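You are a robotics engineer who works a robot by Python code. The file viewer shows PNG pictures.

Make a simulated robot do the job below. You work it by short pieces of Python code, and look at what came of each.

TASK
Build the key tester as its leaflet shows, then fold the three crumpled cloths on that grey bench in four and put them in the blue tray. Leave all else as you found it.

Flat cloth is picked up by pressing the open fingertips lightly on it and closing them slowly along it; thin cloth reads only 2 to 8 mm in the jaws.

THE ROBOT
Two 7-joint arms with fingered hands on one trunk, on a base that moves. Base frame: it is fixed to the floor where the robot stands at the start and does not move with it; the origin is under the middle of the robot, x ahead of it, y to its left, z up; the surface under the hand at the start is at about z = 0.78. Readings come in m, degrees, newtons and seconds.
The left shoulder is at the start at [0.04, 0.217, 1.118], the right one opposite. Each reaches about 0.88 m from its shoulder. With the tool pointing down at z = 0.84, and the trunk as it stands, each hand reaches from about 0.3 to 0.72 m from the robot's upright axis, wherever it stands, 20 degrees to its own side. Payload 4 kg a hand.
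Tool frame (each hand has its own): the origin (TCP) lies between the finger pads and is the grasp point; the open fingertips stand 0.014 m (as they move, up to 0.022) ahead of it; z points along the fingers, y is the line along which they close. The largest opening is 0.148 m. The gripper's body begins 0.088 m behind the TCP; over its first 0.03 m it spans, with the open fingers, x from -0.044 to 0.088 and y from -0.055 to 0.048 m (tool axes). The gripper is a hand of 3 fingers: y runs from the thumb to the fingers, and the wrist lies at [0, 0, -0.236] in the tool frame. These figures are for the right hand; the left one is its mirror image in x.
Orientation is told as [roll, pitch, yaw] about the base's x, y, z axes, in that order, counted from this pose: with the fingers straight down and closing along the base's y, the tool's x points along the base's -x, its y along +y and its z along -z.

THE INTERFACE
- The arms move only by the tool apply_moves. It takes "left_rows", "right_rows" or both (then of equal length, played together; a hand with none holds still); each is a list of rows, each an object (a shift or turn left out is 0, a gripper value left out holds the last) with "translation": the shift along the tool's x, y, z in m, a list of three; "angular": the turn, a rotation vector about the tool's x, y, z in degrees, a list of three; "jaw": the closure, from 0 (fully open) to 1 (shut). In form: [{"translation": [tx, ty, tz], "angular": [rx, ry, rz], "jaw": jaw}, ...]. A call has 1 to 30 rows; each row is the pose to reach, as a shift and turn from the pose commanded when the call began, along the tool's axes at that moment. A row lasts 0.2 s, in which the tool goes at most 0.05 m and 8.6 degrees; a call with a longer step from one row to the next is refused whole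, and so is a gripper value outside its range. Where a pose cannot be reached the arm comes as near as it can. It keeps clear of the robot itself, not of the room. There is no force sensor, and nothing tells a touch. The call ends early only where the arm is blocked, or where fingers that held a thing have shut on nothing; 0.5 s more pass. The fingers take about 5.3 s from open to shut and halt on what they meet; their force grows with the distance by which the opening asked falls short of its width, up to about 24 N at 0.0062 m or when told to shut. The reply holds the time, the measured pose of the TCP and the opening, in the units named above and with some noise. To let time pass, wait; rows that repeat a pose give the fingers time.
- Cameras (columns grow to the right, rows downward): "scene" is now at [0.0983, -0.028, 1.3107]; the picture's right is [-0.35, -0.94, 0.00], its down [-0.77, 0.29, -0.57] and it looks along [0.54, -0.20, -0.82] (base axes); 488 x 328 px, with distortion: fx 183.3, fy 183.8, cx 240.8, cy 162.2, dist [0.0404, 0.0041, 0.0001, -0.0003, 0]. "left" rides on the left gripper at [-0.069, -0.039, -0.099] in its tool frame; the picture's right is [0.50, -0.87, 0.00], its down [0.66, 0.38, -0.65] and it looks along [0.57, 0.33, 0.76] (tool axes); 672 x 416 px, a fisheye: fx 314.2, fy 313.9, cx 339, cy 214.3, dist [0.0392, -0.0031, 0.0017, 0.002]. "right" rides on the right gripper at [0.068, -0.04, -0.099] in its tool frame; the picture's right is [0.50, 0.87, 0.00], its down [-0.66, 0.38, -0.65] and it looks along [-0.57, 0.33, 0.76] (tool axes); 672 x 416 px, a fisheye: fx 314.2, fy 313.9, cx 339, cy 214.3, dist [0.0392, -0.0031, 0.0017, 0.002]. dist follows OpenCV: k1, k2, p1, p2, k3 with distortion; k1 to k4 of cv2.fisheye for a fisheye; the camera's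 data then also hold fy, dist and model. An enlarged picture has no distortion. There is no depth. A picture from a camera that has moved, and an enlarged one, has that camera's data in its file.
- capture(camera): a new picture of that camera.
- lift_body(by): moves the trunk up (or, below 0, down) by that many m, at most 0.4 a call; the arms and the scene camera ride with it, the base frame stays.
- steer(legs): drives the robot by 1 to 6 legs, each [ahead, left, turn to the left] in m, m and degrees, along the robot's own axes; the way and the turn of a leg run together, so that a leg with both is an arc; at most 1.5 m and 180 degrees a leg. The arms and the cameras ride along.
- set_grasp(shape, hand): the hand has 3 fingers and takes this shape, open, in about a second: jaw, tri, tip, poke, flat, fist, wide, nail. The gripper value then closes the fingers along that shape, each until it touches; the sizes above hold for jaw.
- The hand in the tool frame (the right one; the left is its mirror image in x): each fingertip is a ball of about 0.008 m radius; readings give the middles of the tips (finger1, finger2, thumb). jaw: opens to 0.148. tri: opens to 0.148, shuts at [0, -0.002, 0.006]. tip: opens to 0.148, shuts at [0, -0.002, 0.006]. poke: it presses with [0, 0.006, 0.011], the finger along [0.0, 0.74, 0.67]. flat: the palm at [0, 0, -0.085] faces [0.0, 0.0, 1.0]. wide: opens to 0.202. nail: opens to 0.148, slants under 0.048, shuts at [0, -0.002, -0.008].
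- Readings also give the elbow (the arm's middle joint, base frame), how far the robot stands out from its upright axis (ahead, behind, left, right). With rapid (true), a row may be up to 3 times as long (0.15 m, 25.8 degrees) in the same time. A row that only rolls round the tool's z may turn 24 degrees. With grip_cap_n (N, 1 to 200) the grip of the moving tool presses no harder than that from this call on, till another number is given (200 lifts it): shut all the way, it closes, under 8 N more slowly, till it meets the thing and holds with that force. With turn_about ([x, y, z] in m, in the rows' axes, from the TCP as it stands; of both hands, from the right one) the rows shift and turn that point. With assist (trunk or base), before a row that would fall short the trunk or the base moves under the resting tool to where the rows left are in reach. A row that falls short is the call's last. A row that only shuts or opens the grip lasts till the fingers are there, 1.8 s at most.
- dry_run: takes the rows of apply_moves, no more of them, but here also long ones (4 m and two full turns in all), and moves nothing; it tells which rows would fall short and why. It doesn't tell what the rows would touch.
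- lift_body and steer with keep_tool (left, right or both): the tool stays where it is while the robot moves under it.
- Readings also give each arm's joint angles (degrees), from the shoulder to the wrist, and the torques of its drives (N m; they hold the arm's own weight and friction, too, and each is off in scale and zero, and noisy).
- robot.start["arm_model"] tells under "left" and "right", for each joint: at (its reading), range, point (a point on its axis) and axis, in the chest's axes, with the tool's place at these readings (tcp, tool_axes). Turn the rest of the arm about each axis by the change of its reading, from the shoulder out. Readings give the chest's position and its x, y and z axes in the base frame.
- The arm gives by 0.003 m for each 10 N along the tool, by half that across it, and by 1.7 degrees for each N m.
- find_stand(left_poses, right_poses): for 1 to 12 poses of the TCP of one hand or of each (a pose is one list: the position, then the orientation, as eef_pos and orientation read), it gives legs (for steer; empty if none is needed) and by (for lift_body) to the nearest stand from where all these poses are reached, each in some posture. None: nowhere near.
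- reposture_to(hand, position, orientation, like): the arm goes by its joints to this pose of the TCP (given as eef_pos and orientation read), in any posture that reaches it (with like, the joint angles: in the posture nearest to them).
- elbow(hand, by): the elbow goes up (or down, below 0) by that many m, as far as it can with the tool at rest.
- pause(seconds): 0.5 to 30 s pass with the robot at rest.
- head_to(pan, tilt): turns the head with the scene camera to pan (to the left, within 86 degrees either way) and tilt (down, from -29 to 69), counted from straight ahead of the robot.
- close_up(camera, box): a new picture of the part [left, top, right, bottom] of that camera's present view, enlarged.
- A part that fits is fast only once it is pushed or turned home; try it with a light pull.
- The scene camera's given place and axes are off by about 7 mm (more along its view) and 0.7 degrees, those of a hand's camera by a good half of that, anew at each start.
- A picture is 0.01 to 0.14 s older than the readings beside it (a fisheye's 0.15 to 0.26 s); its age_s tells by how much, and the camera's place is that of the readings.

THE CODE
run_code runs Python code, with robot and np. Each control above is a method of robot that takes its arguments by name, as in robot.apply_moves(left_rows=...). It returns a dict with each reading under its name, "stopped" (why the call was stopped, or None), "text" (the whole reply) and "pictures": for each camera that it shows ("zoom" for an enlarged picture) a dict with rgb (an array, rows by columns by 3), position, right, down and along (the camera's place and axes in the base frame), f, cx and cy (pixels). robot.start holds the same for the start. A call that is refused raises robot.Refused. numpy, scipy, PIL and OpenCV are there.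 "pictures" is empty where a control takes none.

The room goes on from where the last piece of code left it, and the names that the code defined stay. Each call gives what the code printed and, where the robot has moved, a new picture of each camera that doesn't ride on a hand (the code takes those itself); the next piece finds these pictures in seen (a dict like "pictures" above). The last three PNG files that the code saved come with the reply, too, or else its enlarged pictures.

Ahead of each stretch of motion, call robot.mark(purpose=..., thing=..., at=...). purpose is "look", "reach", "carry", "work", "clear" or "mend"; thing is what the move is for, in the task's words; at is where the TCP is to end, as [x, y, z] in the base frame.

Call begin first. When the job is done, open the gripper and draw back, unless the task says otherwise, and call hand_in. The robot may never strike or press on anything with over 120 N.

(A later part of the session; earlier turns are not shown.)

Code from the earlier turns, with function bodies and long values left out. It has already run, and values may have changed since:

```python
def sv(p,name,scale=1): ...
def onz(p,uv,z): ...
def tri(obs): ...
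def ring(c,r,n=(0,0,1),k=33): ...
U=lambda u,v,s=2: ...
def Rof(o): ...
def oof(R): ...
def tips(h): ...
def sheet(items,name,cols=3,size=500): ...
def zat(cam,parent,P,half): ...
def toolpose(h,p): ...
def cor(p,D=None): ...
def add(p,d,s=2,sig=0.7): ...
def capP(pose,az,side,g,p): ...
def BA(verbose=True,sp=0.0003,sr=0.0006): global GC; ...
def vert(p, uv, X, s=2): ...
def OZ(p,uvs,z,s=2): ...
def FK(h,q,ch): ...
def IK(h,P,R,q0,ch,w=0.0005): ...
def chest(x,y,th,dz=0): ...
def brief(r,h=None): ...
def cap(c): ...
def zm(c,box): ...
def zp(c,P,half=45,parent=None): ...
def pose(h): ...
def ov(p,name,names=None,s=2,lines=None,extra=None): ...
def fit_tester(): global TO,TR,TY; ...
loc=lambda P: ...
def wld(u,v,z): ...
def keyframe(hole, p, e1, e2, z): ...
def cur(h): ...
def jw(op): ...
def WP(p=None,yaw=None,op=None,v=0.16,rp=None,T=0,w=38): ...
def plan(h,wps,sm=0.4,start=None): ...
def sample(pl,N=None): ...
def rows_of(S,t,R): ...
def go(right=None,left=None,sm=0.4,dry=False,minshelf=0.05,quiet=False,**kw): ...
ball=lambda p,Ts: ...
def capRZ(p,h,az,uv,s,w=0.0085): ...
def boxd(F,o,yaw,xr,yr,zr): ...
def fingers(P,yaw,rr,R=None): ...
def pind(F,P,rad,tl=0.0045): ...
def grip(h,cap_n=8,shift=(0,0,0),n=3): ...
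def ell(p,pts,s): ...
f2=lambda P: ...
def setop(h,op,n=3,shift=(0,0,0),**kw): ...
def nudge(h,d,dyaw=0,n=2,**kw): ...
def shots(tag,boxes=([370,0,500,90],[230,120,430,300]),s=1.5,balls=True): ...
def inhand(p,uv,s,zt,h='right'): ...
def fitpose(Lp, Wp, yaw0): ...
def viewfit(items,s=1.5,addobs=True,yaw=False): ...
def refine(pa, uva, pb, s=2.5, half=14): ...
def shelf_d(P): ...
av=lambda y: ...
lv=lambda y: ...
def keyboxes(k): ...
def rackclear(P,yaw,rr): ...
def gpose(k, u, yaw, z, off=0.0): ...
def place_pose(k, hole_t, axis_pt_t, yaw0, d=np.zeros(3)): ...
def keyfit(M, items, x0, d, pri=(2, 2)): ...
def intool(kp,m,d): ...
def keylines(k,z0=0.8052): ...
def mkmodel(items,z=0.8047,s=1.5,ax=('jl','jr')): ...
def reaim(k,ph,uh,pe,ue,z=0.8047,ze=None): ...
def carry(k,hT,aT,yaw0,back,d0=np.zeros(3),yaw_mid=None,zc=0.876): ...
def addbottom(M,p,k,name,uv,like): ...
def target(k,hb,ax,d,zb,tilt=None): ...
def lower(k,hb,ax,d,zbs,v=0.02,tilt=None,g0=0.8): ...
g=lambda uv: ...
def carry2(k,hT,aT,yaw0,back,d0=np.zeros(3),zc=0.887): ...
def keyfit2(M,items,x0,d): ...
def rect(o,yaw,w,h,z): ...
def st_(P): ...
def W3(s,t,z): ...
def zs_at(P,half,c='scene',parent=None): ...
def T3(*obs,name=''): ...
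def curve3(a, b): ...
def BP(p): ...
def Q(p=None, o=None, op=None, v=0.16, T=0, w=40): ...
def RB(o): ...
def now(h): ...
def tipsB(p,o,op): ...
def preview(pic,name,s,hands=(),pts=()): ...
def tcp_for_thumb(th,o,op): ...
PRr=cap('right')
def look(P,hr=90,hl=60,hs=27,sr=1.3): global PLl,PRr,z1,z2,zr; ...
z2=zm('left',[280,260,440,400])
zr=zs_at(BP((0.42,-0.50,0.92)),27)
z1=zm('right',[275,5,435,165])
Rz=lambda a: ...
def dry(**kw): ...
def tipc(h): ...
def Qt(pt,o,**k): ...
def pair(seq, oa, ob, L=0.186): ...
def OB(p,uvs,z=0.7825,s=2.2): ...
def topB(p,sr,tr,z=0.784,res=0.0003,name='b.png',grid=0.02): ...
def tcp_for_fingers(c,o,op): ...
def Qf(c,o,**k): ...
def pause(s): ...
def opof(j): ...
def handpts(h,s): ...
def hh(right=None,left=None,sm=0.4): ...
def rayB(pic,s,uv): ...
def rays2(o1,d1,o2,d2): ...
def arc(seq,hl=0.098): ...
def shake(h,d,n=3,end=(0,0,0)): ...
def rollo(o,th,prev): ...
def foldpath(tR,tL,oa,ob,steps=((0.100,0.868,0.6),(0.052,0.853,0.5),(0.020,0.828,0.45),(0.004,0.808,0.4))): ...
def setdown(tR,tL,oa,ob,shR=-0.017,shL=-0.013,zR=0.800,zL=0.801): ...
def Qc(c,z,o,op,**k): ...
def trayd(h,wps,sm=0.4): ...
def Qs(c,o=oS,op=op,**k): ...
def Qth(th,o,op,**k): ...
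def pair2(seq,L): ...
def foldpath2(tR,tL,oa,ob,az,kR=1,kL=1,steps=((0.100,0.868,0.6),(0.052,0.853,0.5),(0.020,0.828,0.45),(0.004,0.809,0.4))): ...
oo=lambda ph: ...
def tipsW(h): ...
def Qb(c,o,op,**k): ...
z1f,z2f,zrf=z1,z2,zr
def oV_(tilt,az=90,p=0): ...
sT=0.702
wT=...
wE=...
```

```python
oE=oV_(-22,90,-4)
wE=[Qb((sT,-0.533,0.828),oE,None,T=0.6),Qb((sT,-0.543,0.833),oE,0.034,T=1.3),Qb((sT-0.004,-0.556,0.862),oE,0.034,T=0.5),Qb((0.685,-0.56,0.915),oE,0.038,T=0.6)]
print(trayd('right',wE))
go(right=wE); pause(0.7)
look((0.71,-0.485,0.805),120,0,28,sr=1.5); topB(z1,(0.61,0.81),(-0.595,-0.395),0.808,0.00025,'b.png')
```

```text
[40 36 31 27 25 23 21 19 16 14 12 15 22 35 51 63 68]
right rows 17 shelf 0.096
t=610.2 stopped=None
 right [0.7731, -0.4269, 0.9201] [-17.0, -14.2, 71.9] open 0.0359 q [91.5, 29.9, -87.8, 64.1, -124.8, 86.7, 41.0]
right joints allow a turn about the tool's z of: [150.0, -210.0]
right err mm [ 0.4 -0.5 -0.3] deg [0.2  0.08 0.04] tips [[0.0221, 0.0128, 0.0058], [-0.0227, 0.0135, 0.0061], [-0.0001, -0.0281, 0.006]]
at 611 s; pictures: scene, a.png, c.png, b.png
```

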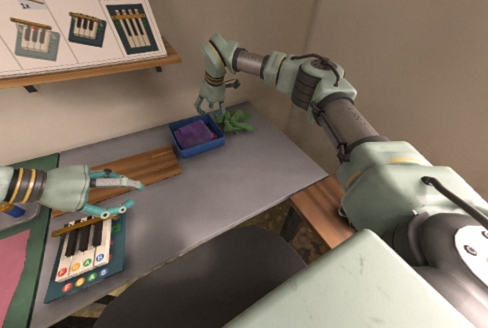

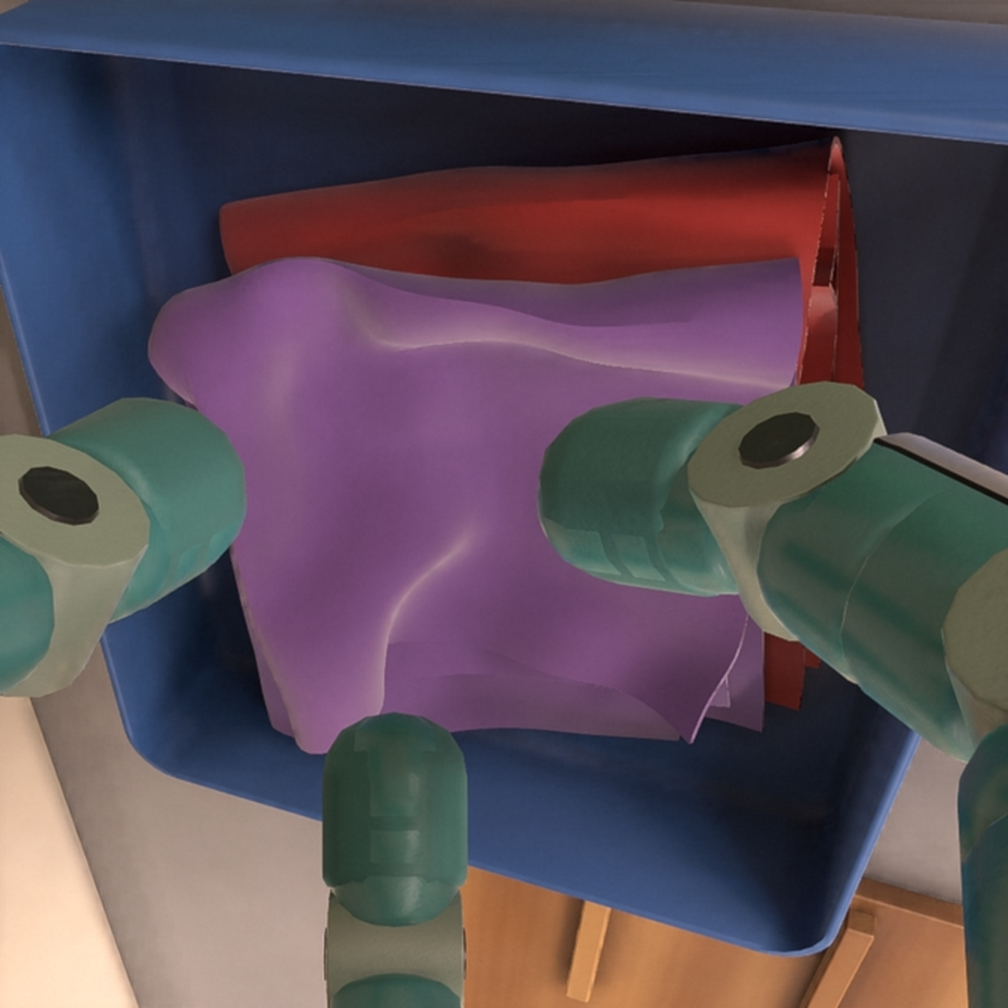

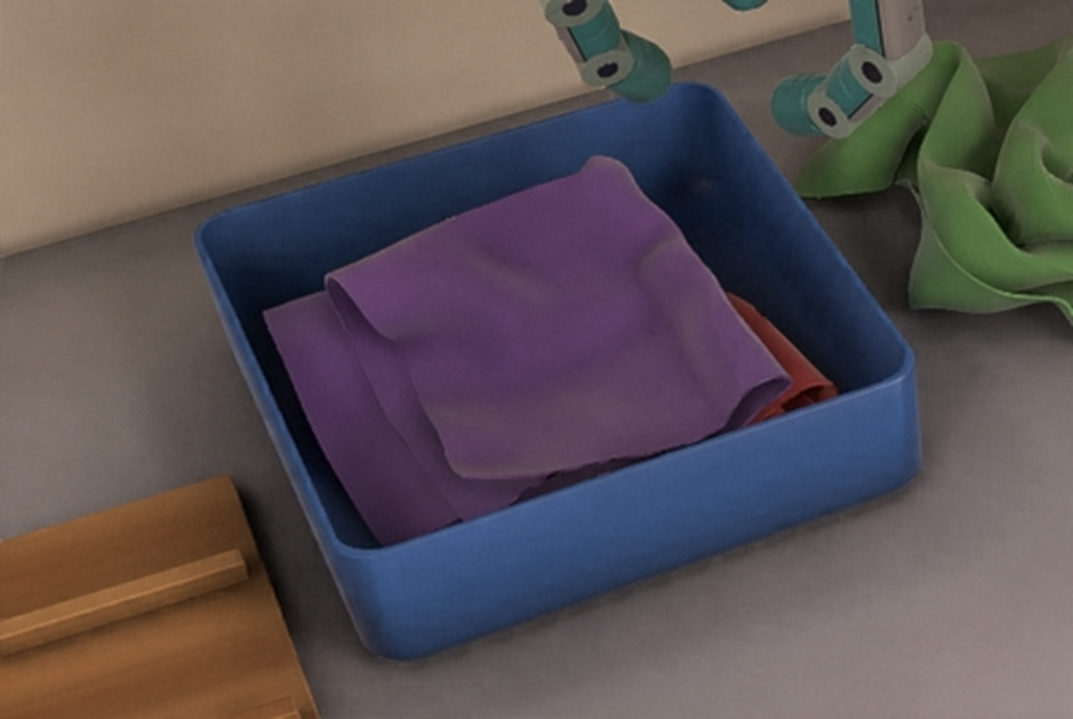

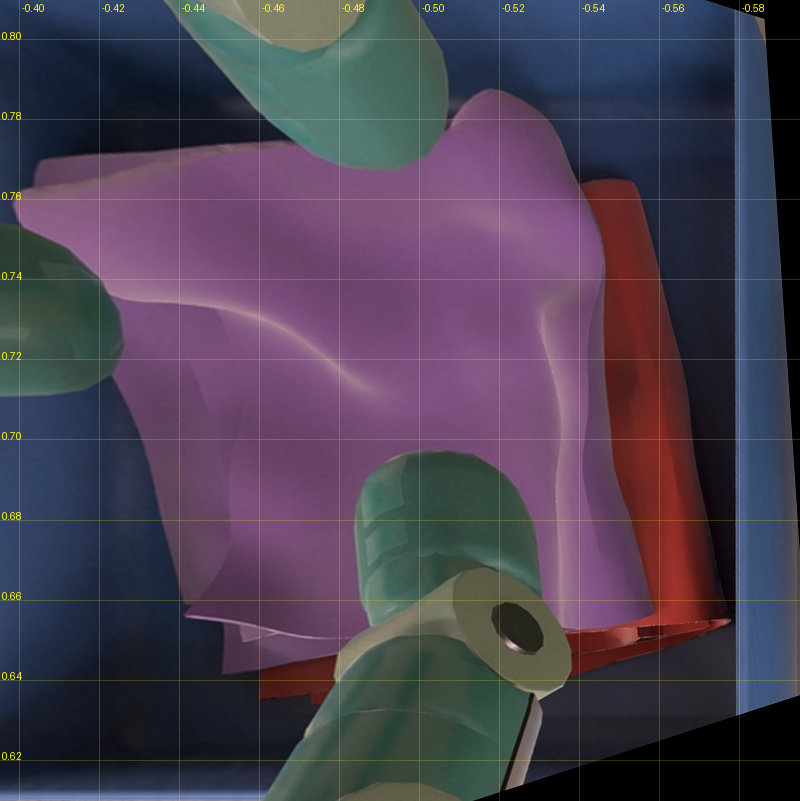

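```python
T3((z1,1.5,(692,743)),(zr,2.2,(463,478)),name='top corner')
T3((z1,1.5,(730,706)),(zr,2.2,(460,520)),name='2nd corner')
T3((z1,1.5,(310,752)),(zr,2.2,(327,277)),name='top fold end')
T3((z1,1.5,(275,732)),(zr,2.2,(264,313)),name='bottom fold end')
T3((z1,1.5,(152,345)),(zr,2.2,(598,156)),name='centre corner')
T3((z1,1.5,(793,385)),(zr,2.2,(783,378)),name='spine near')
curve3((zr,2.2,[(290,385),(315,450),(350,505),(380,543)]),(z1,1.5,[(275,732),(470,730),(580,735),(680,740),(710,720),(762,730)]))
for z in(0.795,0.80): print(OB(z1,[(762,730)],z,1.5))
```

```text
top corner [ 0.6558 -0.4454  0.8125] err mm [0.4 0.4]
2nd corner [ 0.6514 -0.4422  0.7974] err mm [3.1 3.1]
top fold end [ 0.7436 -0.4323  0.8356] err mm [0.7 0.7]
bottom fold end [ 0.7652 -0.411   0.8143] err mm [0.1 0.1]
centre corner [ 0.77   -0.5348  0.8325] err mm [1.1 1.1]
spine near [ 0.6494 -0.5471  0.8206] err mm [4.7 4.7]
(290, 385) [[0.74, -0.41, 0.803]]
(315, 450) [[0.715, -0.409, 0.793]]
(350, 505) [[0.689, -0.412, 0.789]]
(380, 543) [[0.669, -0.416, 0.786]]
[[ 0.641  -0.4382  0.795 ]]
[[ 0.6411 -0.4431  0.8   ]]
at 611 s; pictures: none, as the robot has not moved
```

```python
oS=(-33,0,98); opS=0.078; cS=np.array([0.752,-0.480])
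w=[Qc(cS,0.865,oS,opS,v=0.10),Qc(cS,0.825,oS,opS,v=0.07),Qc(cS,0.801,oS,opS,v=0.035),Q(T=0.4),Qc(cS,0.84,oS,opS,v=0.07)]
print(dry(right=w),trayd('right',w)); print(tipsB(tcp_for_fingers(np.r_[cS,0.801],oS,opS),oS,opS))
zG=zs_at(BP((0.74,-0.68,0.795)),17); sv(zG,'c.png',2.2); topB(zG,(0.62,0.86),(-0.80,-0.57),0.786,0.00025,'a.png')
```

```text
Traceback (most recent call last):
  File "code257", line 3, in <module>
    print(dry(right=w),trayd('right',w)); print(tipsB(tcp_for_fingers(np.r_[cS,0.801],oS,opS),oS,opS))
          ~~~^^^^^^^^^
  File "code129", line 4, in dry
    with contextlib.redirect_stdout(b): r=go(dry=True,**kw)
                                          ~~^^^^^^^^^^^^^^^
  File "code20", line 35, in go
    assert d>=minshelf
           ^^^^^^^^^^^
AssertionError
at 611 s; pictures: none, as the robot has not moved
```

```python
oS=(-37,0,98); opS=0.076; cS=np.array([0.751,-0.480])
w=[Qc(cS+[-0.04,-0.02],0.875,oS,0.066,v=0.10),Qc(cS,0.835,oS,opS,v=0.08),Qc(cS,0.801,oS,opS,v=0.04),Q(T=0.4),Qc(cS,0.835,oS,opS,v=0.07),Qc(cS+[-0.05,-0.04],0.885,(-30,0,95),0.06,v=0.12)]
r=go(right=w,dry=True,minshelf=0.0); print(trayd('right',w)); print(tipsB(tcp_for_fingers(np.r_[cS,0.801],oS,opS),oS,opS))
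zG=zs_at(BP((0.74,-0.68,0.795)),17); sv(zG,'c.png',2.2); topB(zG,(0.62,0.86),(-0.80,-0.57),0.786,0.00025,'a.png')
```

```text
right rows 24 shelf 0.078
every row is in reach
right fingertips at the last pose, as now bent (base frame): [[0.794, -0.403, 0.888], [0.782, -0.359, 0.888], [0.822, -0.372, 0.908]]
[66 64 60 58 57 57 56 52 44 34 27 24 19 11  6  4  7 17 25 37 47 50 54 55]
[[ 0.7565 -0.5194  0.801 ]
 [ 0.7455 -0.4406  0.801 ]
 [ 0.8056 -0.4723  0.8425]]
at 611 s; pictures: scene, c.png, a.png
```

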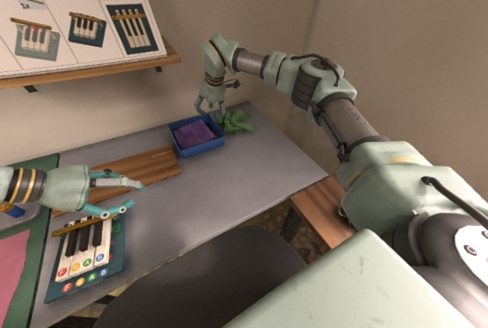

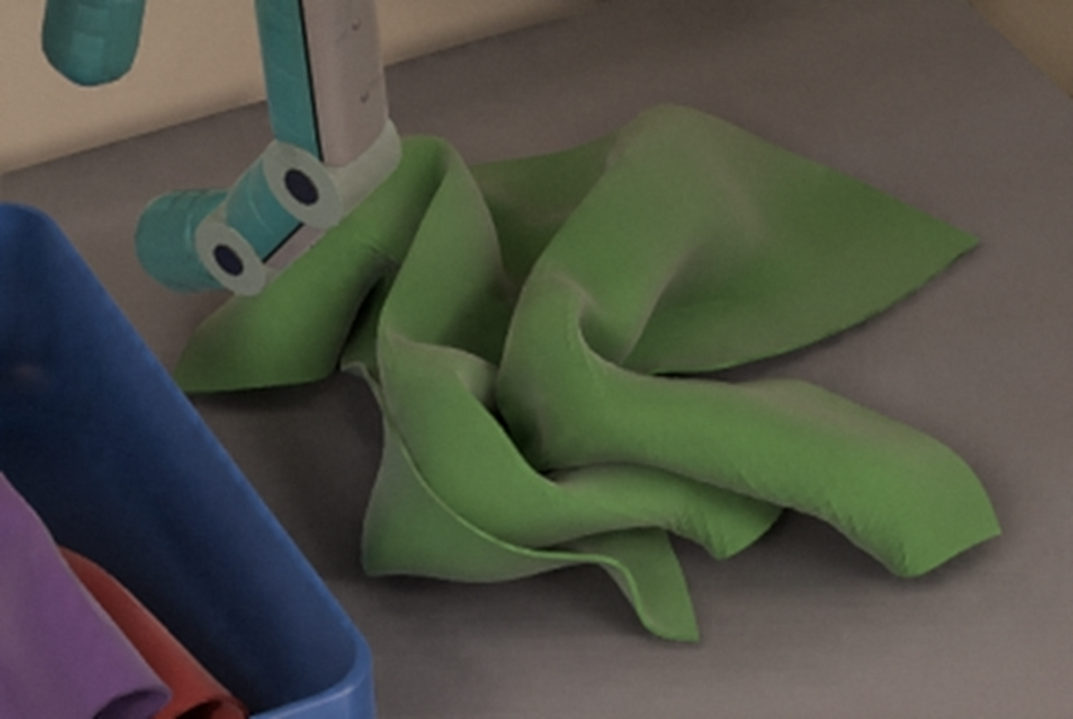

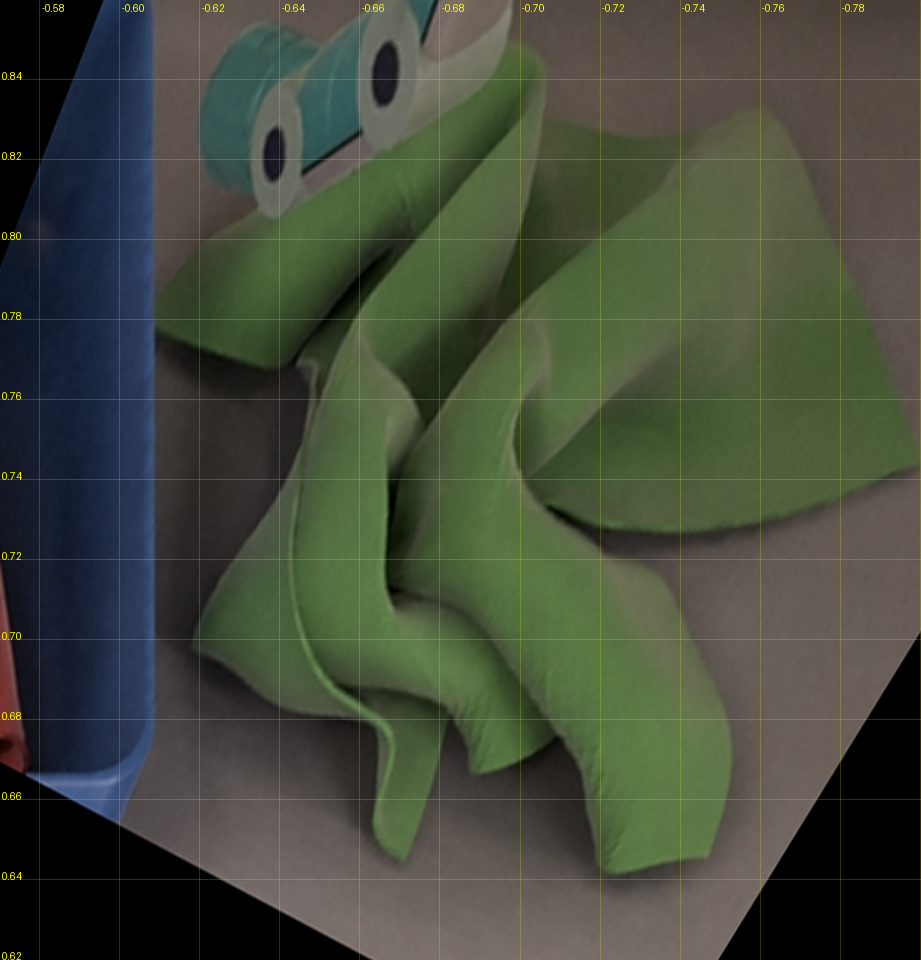

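```python
oS=(-39,0,98)
w=[Qc(cS+[-0.04,-0.02],0.875,oS,0.066,v=0.10),Qc(cS,0.835,oS,opS,v=0.08),Qc(cS,0.8015,oS,opS,v=0.04),Q(T=0.5),Qc(cS,0.835,oS,opS,v=0.07),Qc(cS+[-0.055,-0.06],0.895,(-30,0,88),0.056,v=0.12)]
print(trayd('right',w).min(),dry(right=w))
robot.mark(purpose='work',thing='folded cloths, pressed flat in the tray',at=BP((0.751,-0.48,0.802)).tolist())
go(right=w); pause(0.7)
look((0.71,-0.485,0.805),120,0,28,sr=1.5)
```

```text
6 every row is in reach
right rows 25 shelf 0.085
t=616.4 stopped=None
 right [0.7939, -0.401, 0.9096] [-29.7, 0.2, 98.5] open 0.0557 q [91.9, 26.6, -93.9, 66.2, -130.7, 78.2, 24.4]
right joints allow a turn about the tool's z of: [160.0, -200.0]
right err mm [-0.3  1.3  0.7] deg [0.16 0.17 0.03] tips [[0.0314, 0.0181, 0.0061], [-0.031, 0.0178, 0.0063], [0.0001, -0.0359, 0.0059]]
at 617 s; pictures: scene, a.png, c.png
```

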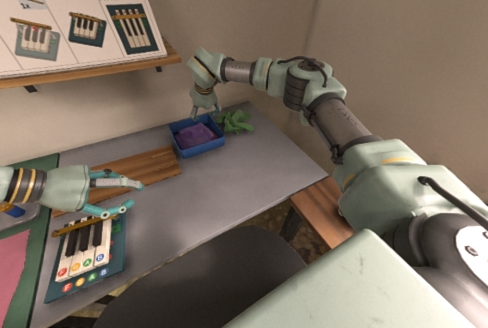

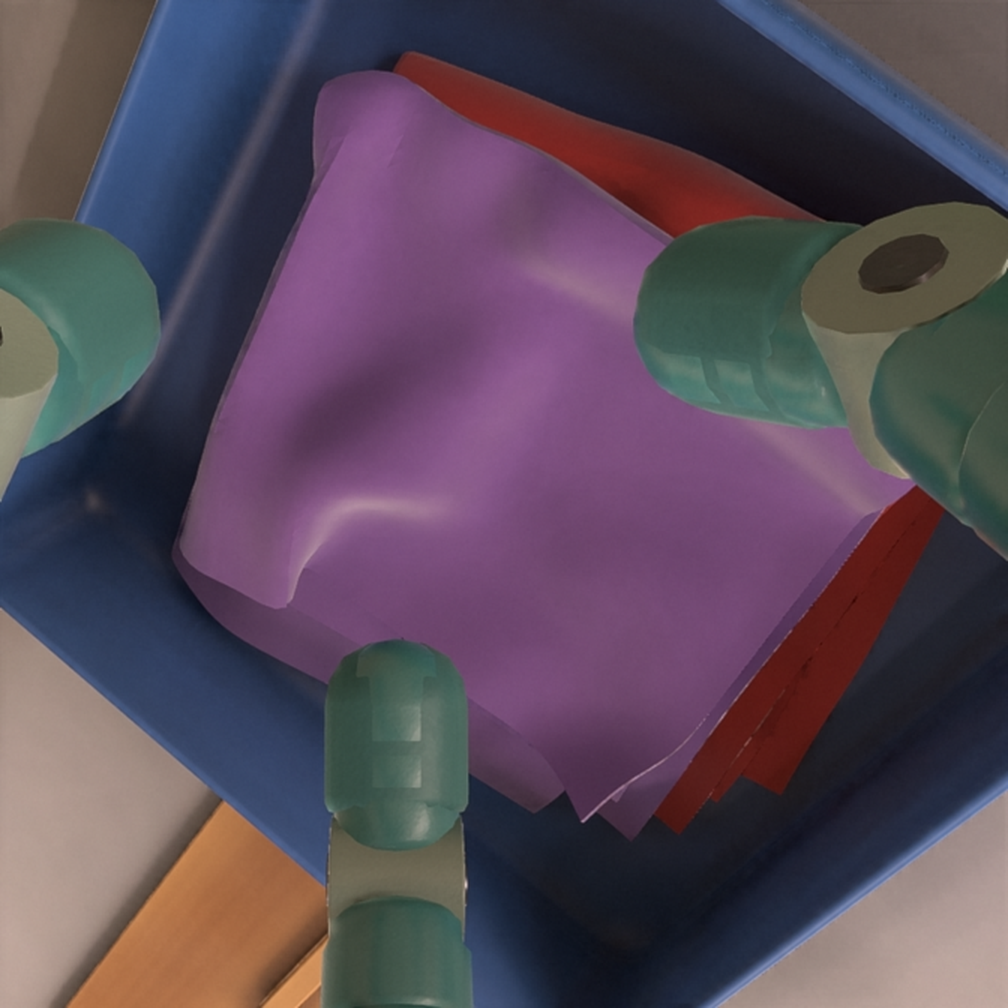

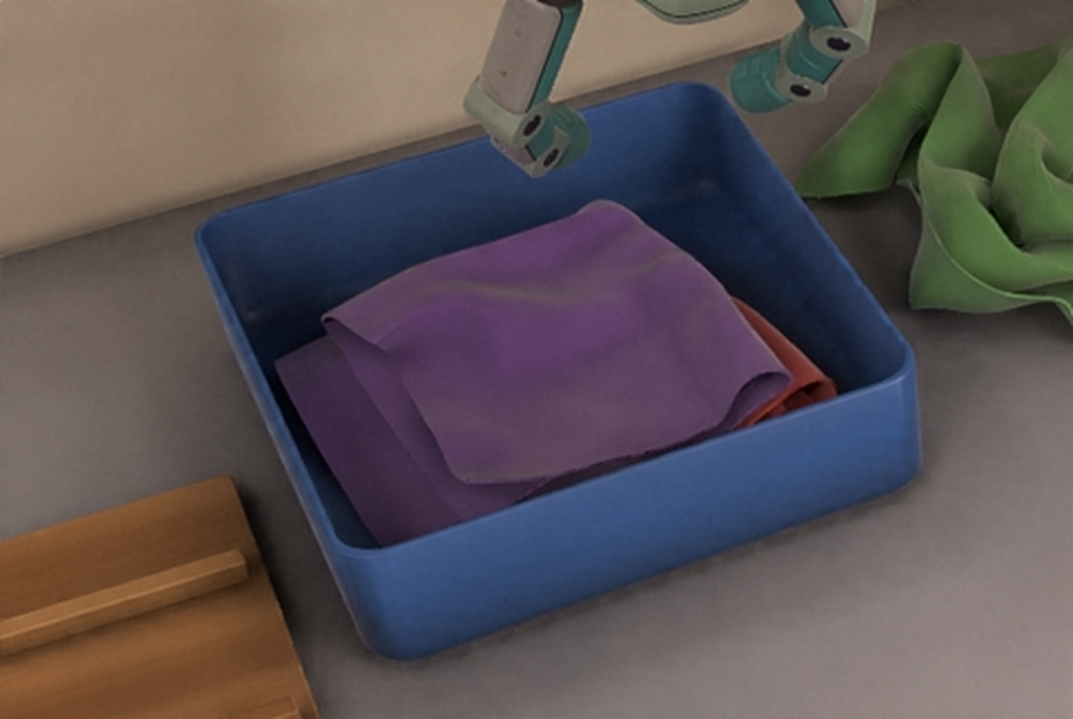

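```python
T3((z1,1.5,(172,550)),(zr,2.2,(323,317)),name='top fold end'); T3((z1,1.5,(345,72)),(zr,2.2,(600,201)),name='centre corner')
zG=zs_at(BP((0.70,-0.69,0.795)),12); sv(zG,'c.png',2.2)
sv(cap('right'),'a.png',1.5)
zl=zs_at(BP((0.68,-0.69,0.795)),30,'left'); sv(zl,'b.png',1.5)
```

```text
top fold end [ 0.7628 -0.4281  0.8085] err mm [0.8 0.8]
centre corner [ 0.7805 -0.5366  0.8057] err mm [2.9 2.9]
at 617 s; pictures: c.png, a.png, b.png
```

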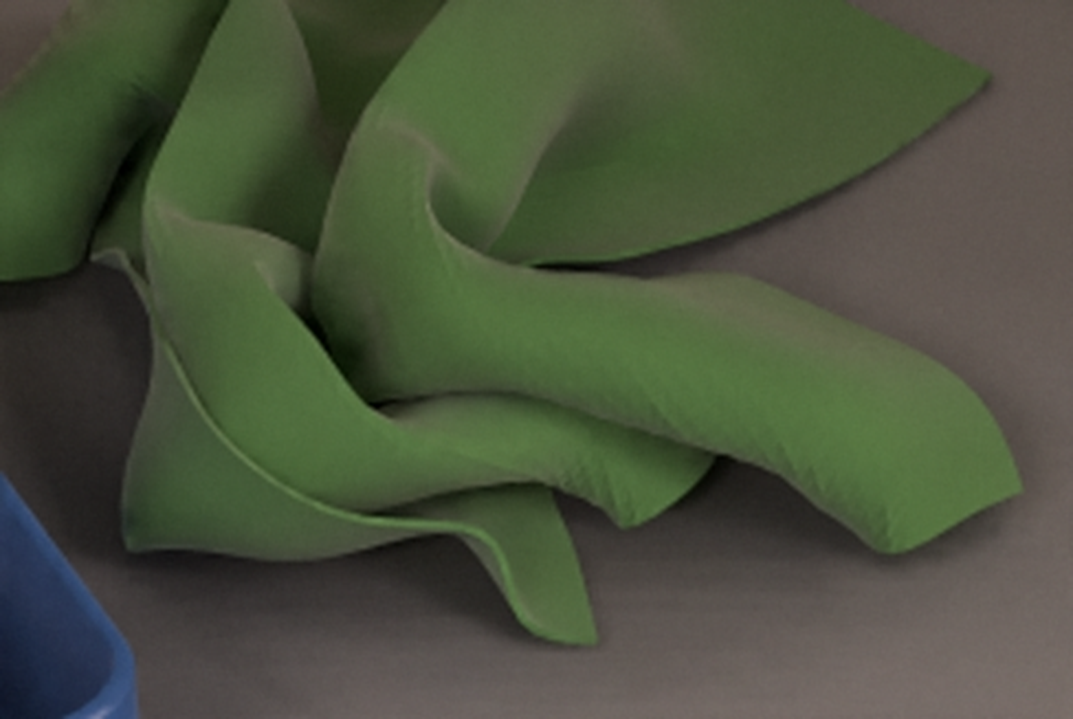

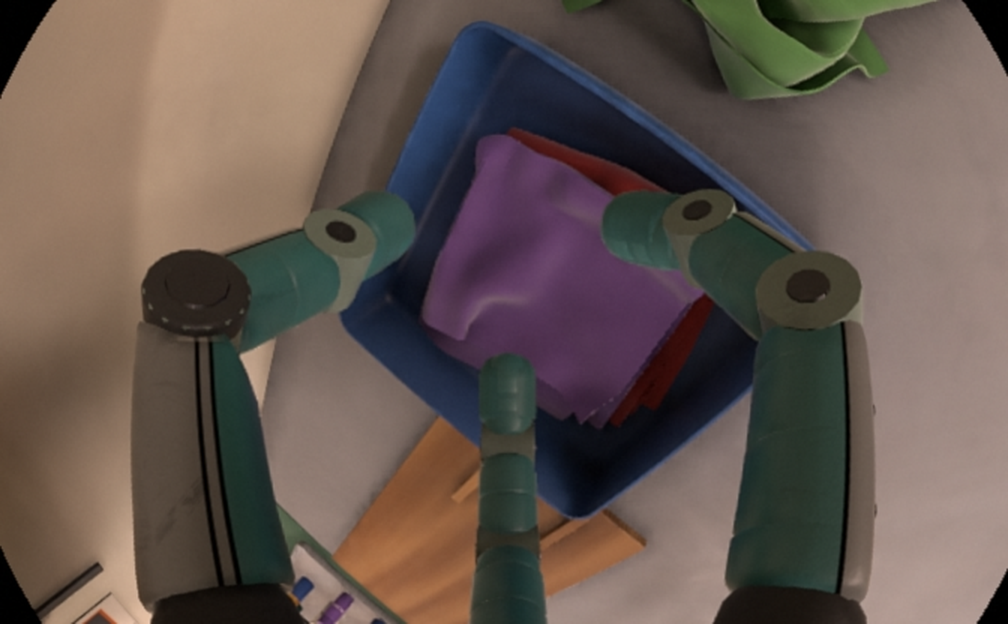

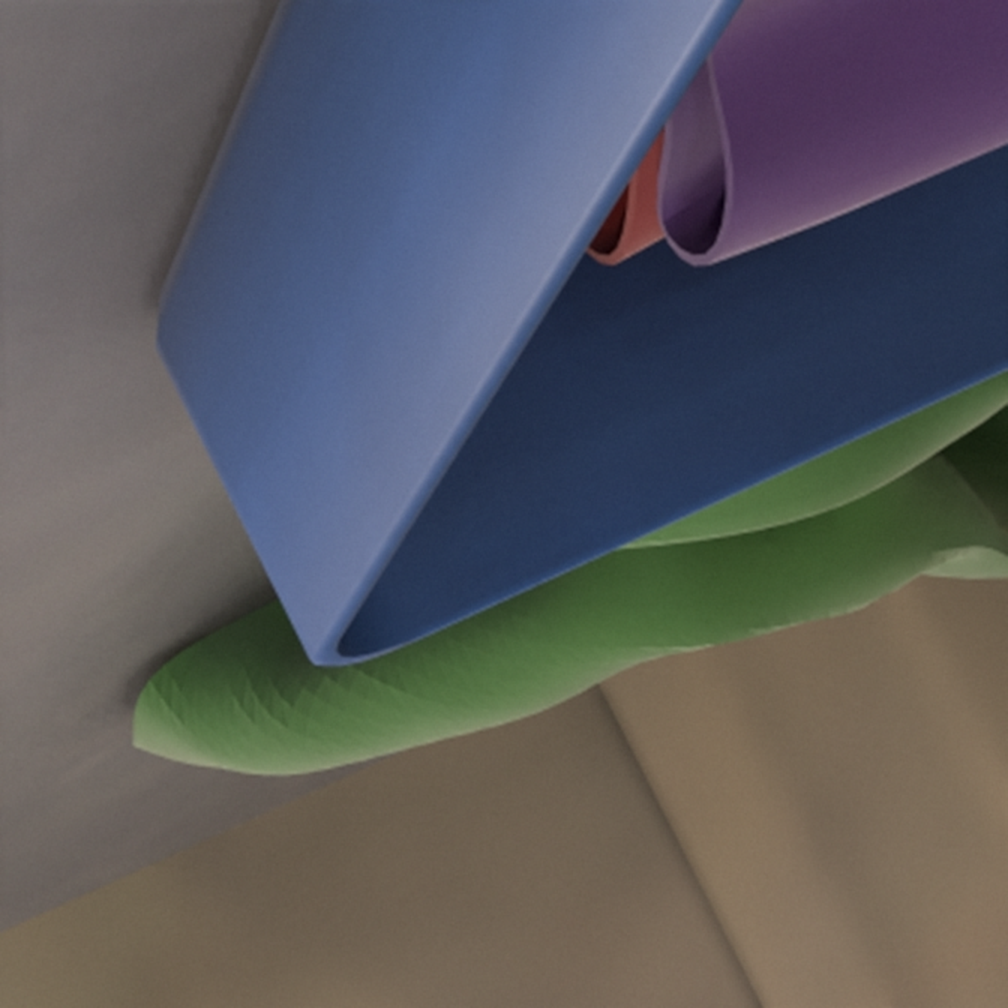

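```python
oG=(0,-20,8)
w=[Qt((0.675,-0.60,0.905),(-18,-12,55),op=0.045,w=45),Qt((0.645,-0.66,0.865),oG,op=0.034,w=45)]
print(dry(right=w),trayd('right',w).min())
robot.mark(purpose='reach',thing='corner of the green cloth',at=BP((0.665,-0.66,0.80)).tolist())
go(right=w); pause(0.5)
look((0.67,-0.67,0.79),100,0,12,sr=1.5); sv(cap('right'),'b.png',1.5)
```

```text
every row is in reach 50
right rows 12 shelf 0.098
t=620.0 stopped=None
 right [0.7521, -0.5315, 0.8671] [0.2, -20.1, 18.3] open 0.0337 q [82.3, 42.7, -80.3, 71.7, -129.5, 87.3, 86.1]
right joints allow a turn about the tool's z of: [100.0, -260.0]
right err mm [-0.6 -0.7 -0.8] deg [ 0.16 -0.14 -0.16] tips [[0.0214, 0.0136, 0.0054], [-0.0225, 0.0141, 0.0069], [-0.0003, -0.0245, 0.0065]]
at 620 s; pictures: scene, a.png, c.png, b.png
```

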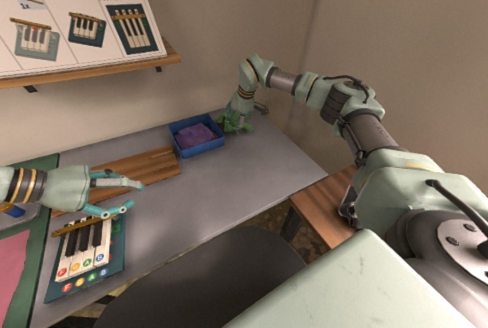

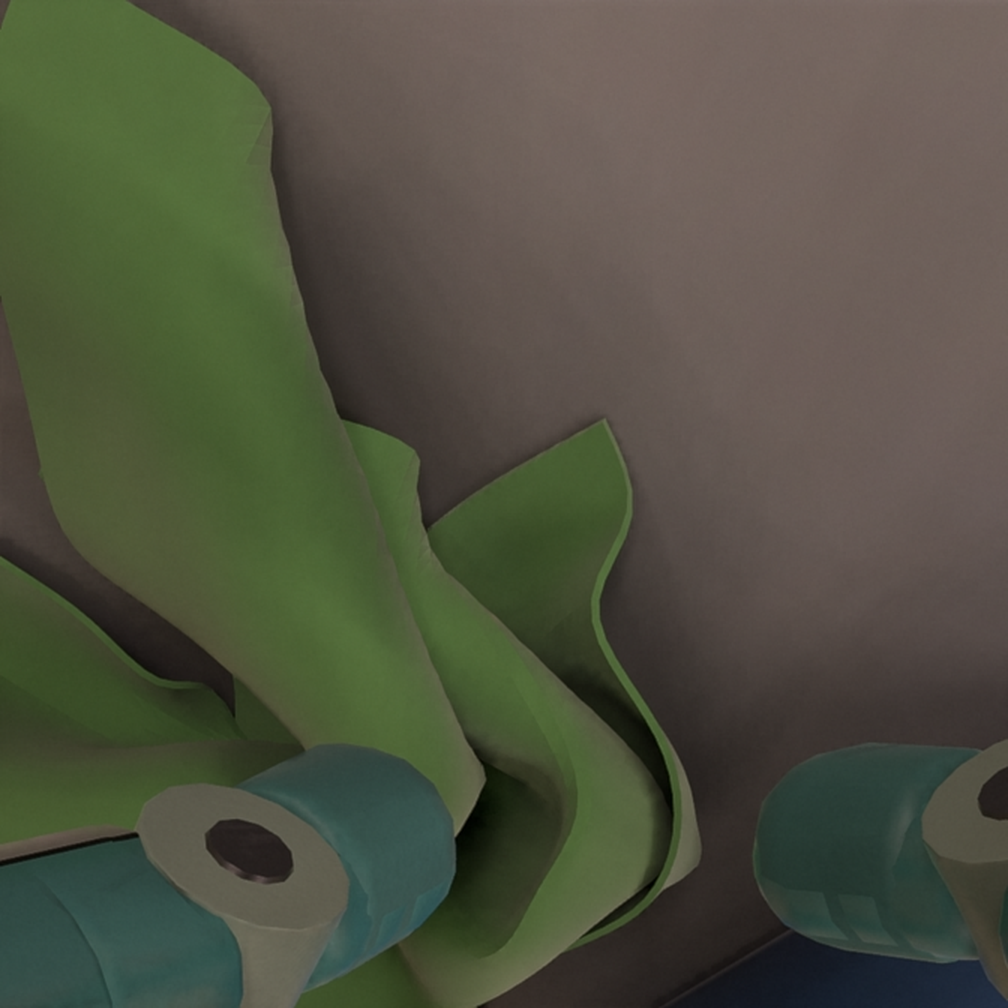

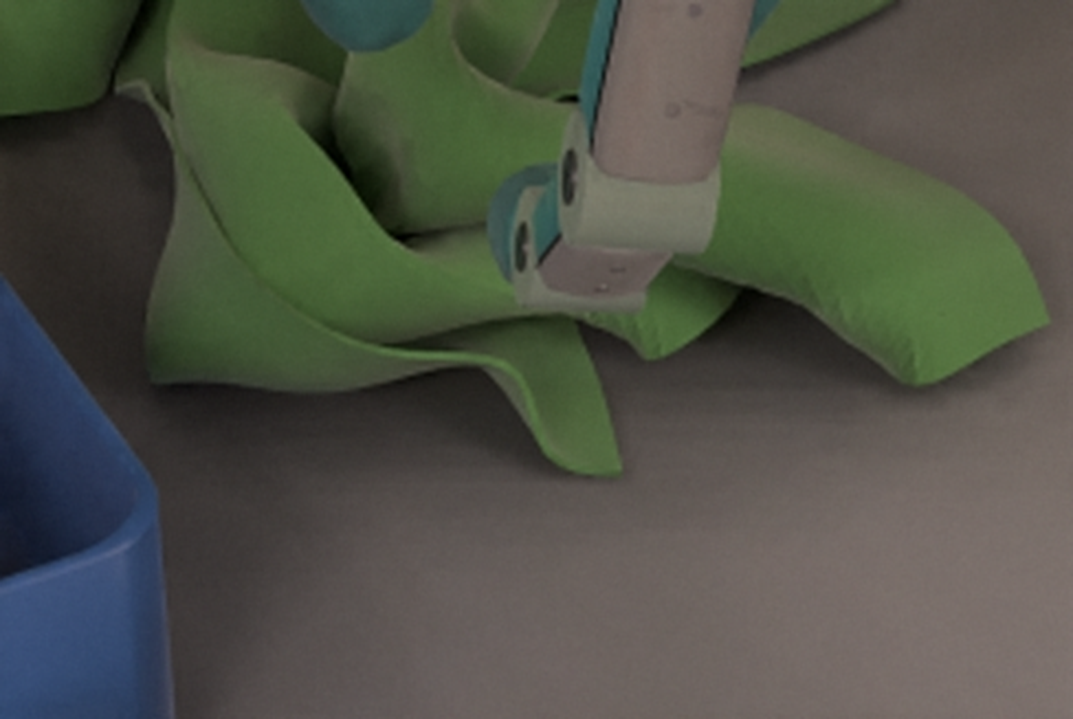

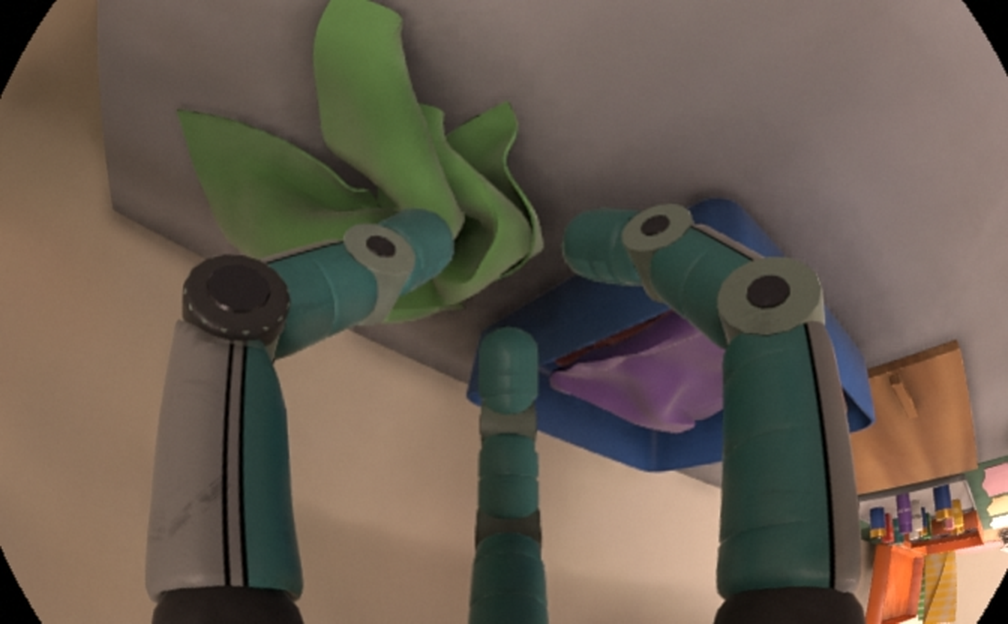

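```python
print(now('right'),now('left'))
print(tipsW('right'))
look((0.67,-0.68,0.79),'full',0,110)
```

```text
(array([ 0.6431, -0.6597,  0.8671]), array([  0.1837, -20.1327,   7.8716])) (array([ 0.4286, -0.2483,  0.9267]), array([-0.1351, 44.6844, 95.0598]))
[[ 0.6231 -0.6487  0.8547]
 [ 0.6644 -0.6425  0.8684]
 [ 0.6489 -0.6836  0.861 ]]
at 620 s; pictures: a.png, c.png
```

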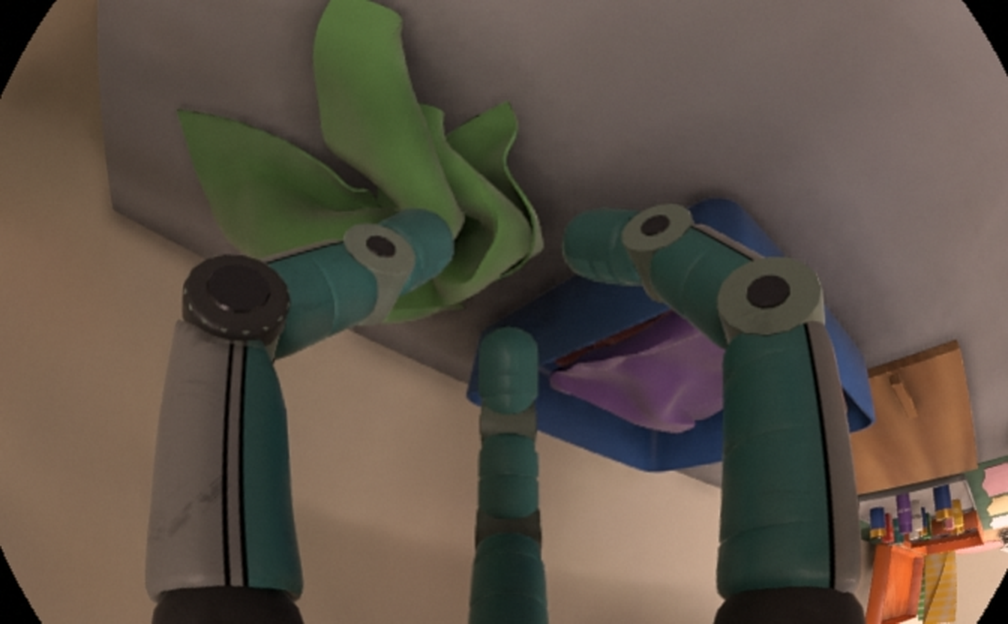

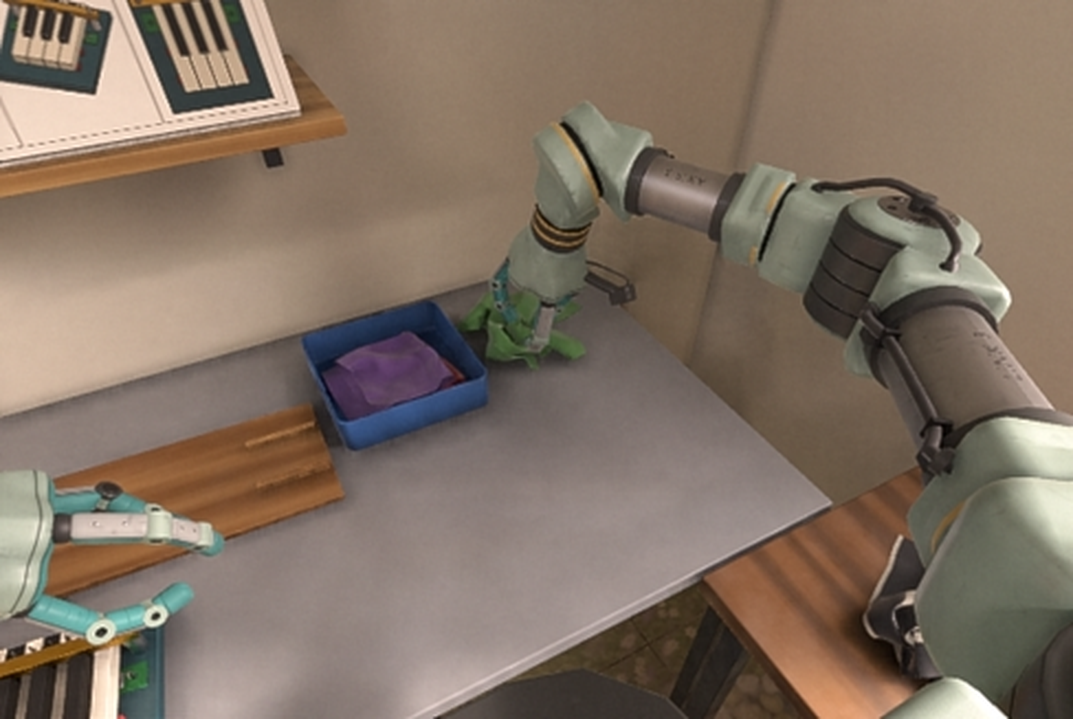

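```python
look((0.675,-0.675,0.79),70,0,27,sr=1.5)
print(z1['rgb'].shape, zr['rgb'].shape)
```

```text
(672, 672, 3) (327, 488, 3)
at 620 s; pictures: a.png, c.png
```

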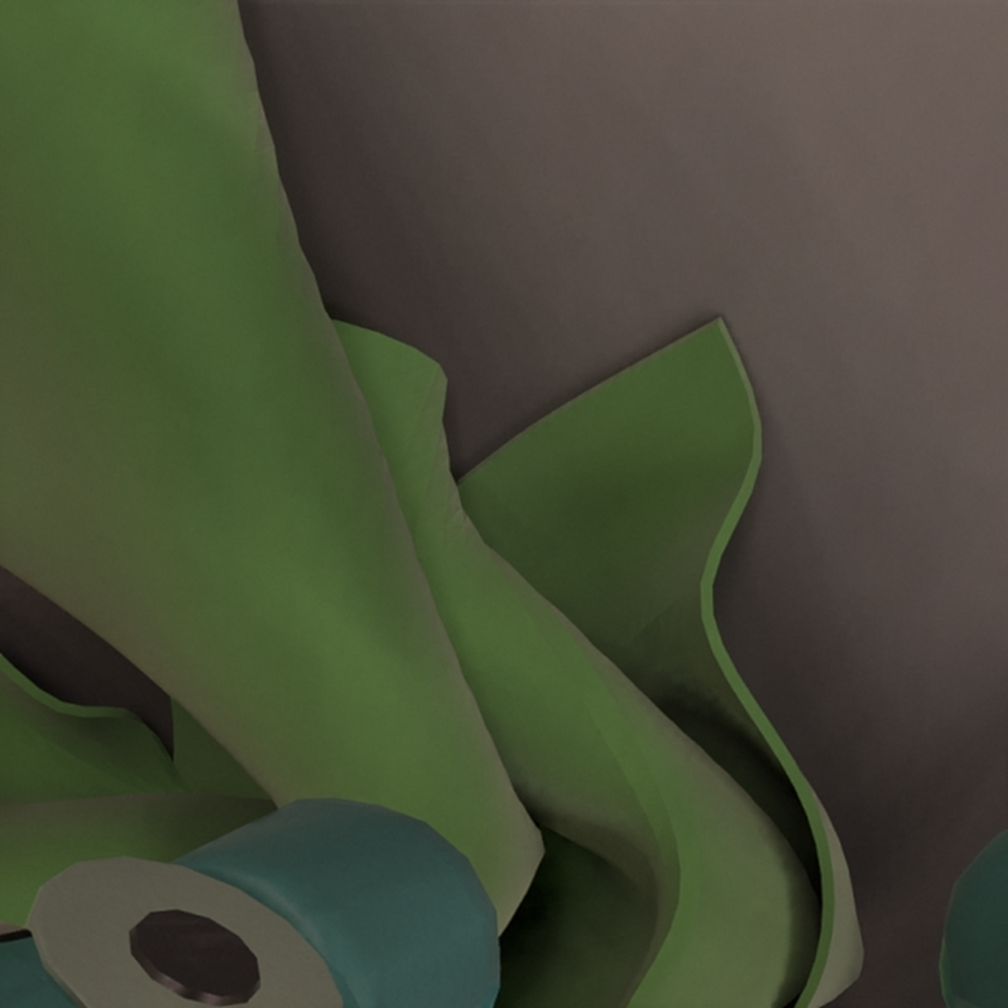

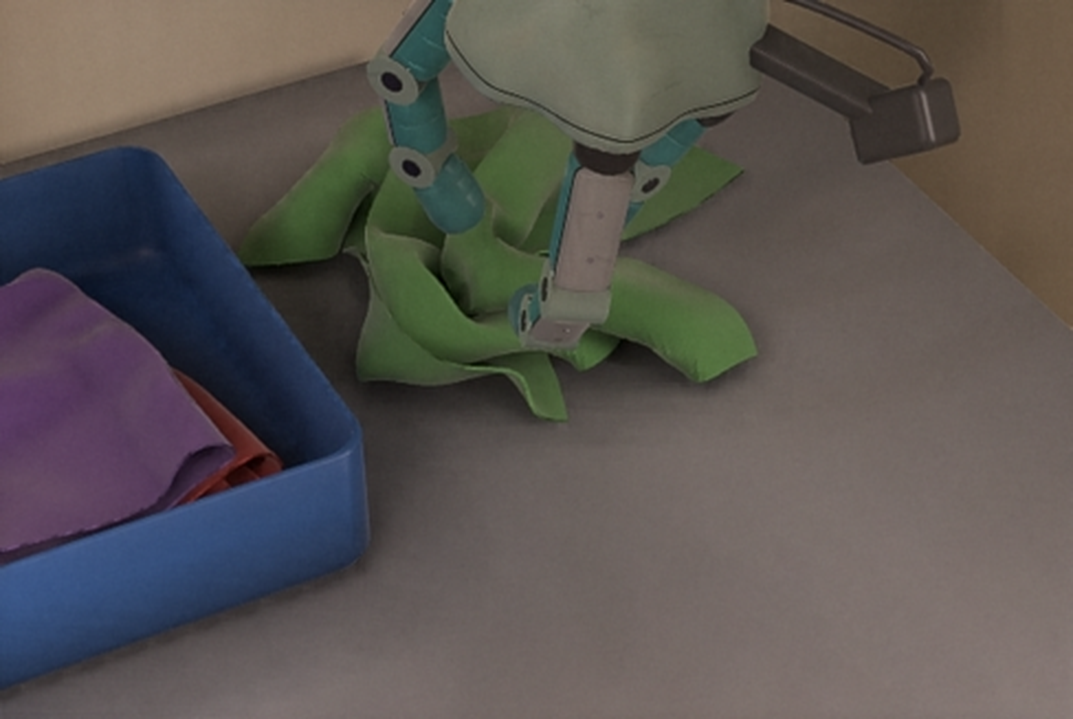

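```python
zr=zs_at(BP((0.665,-0.665,0.79)),13,'scene',None); sv(zr,'c.png',2.2); print(zr['rgb'].shape)
```

```text
(327, 488, 3)
at 620 s; pictures: c.png
```

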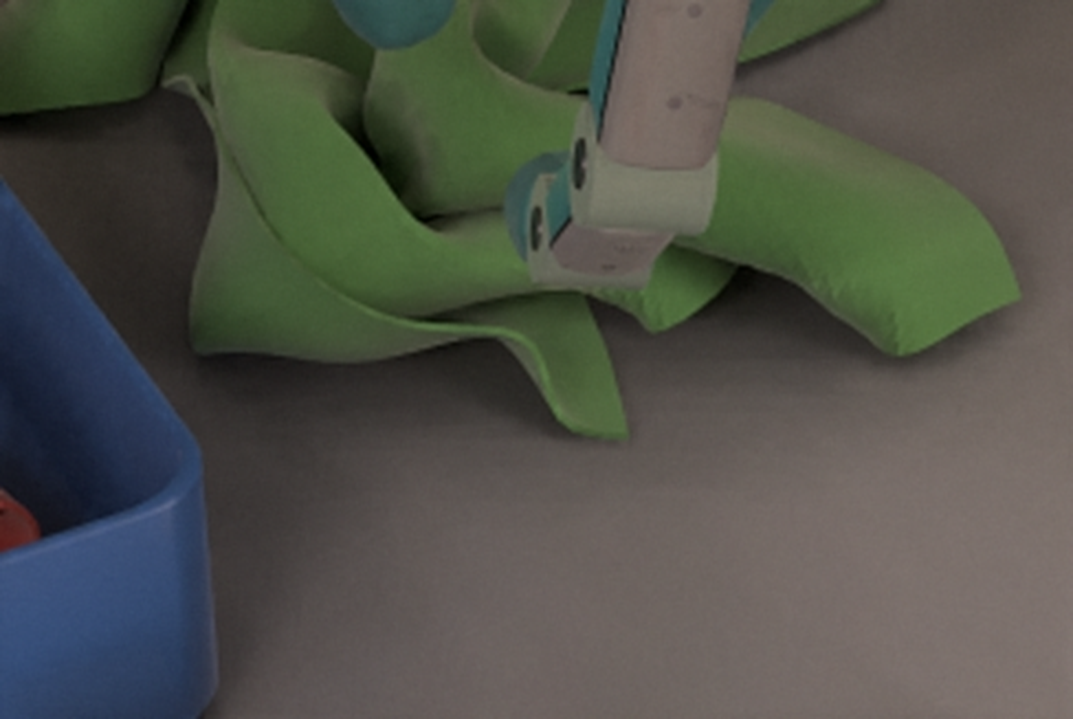

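```python
G1=T3((z1,1.5,(722,318)),(zr,2.2,(628,438)),name='G1')
E=curve3((z1,1.5,[(742,370),(757,420),(755,465),(735,515),(715,555),(706,590),(715,640),(750,710),(795,780),(822,850),(828,920)]),(zr,2.2,[(628,438),(585,433),(562,420),(548,385),(535,350),(510,333),(460,328),(410,325),(360,305),(310,270),(265,220),(230,150),(212,105)]))
print(OB(z1,[(722,318),(600,385),(460,482)],0.783,1.5))
print(OB(zr,[(628,438),(610,365),(585,298),(200,352),(350,360)],0.783,2.2))
T3((z1,1.5,(443,370)),(zr,2.2,(655,330)),name='roll tip')
E2=curve3((z1,1.5,[(445,430),(460,505),(520,575),(600,655),(700,750),(780,830)]),(zr,2.2,[(655,330),(620,300),(585,292),(500,298),(440,310),(390,312),(330,280)]))
```

```text
G1 [ 0.6486 -0.6733  0.7816] err mm [0.4 0.4]
(742, 370) [[0.65, -0.67, 0.783]]
(757, 420) [[0.652, -0.666, 0.784]]
(755, 465) [[0.655, -0.664, 0.785]]
(735, 515) [[0.658, -0.663, 0.789]]
(715, 555) [[0.66, -0.663, 0.792]]
(706, 590) [[0.662, -0.662, 0.795]]
(715, 640) [[0.663, -0.66, 0.798]]
(750, 710) [[0.666, -0.653, 0.8]]
(795, 780) [[0.668, -0.646, 0.802]]
(822, 850) [[0.671, -0.64, 0.805]]
(828, 920) [[0.675, -0.635, 0.808]]
[[ 0.6474 -0.6738  0.783 ]
 [ 0.66   -0.6783  0.783 ]
 [ 0.6778 -0.6828  0.783 ]]
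[[ 0.6476 -0.6725  0.783 ]
 [ 0.6658 -0.6787  0.783 ]
 [ 0.6836 -0.6833  0.783 ]
 [ 0.7011 -0.6198  0.783 ]
 [ 0.6874 -0.641   0.783 ]]
roll tip [ 0.6692 -0.6896  0.7833] err mm [0.7 0.7]
(445, 430) [[0.671, -0.687, 0.786]]
(460, 505) [[0.674, -0.683, 0.79]]
(520, 575) [[0.674, -0.676, 0.794]]
(600, 655) [[0.674, -0.666, 0.796]]
(700, 750) [[0.676, -0.652, 0.797]]
(780, 830) [[0.675, -0.643, 0.802]]
at 620 s; pictures: none, as the robot has not moved
```

```python
zG1r,zG1s=z1,zr
look((0.665,-0.745,0.795),95,0,16,sr=1.5)
zG2r,zG2s=z1,zr
z3=zs_at(BP((0.73,-0.77,0.79)),80,'right',PRr); sv(z3,'b.png',1.5)
```

```text
at 620 s; pictures: a.png, c.png, b.png
```

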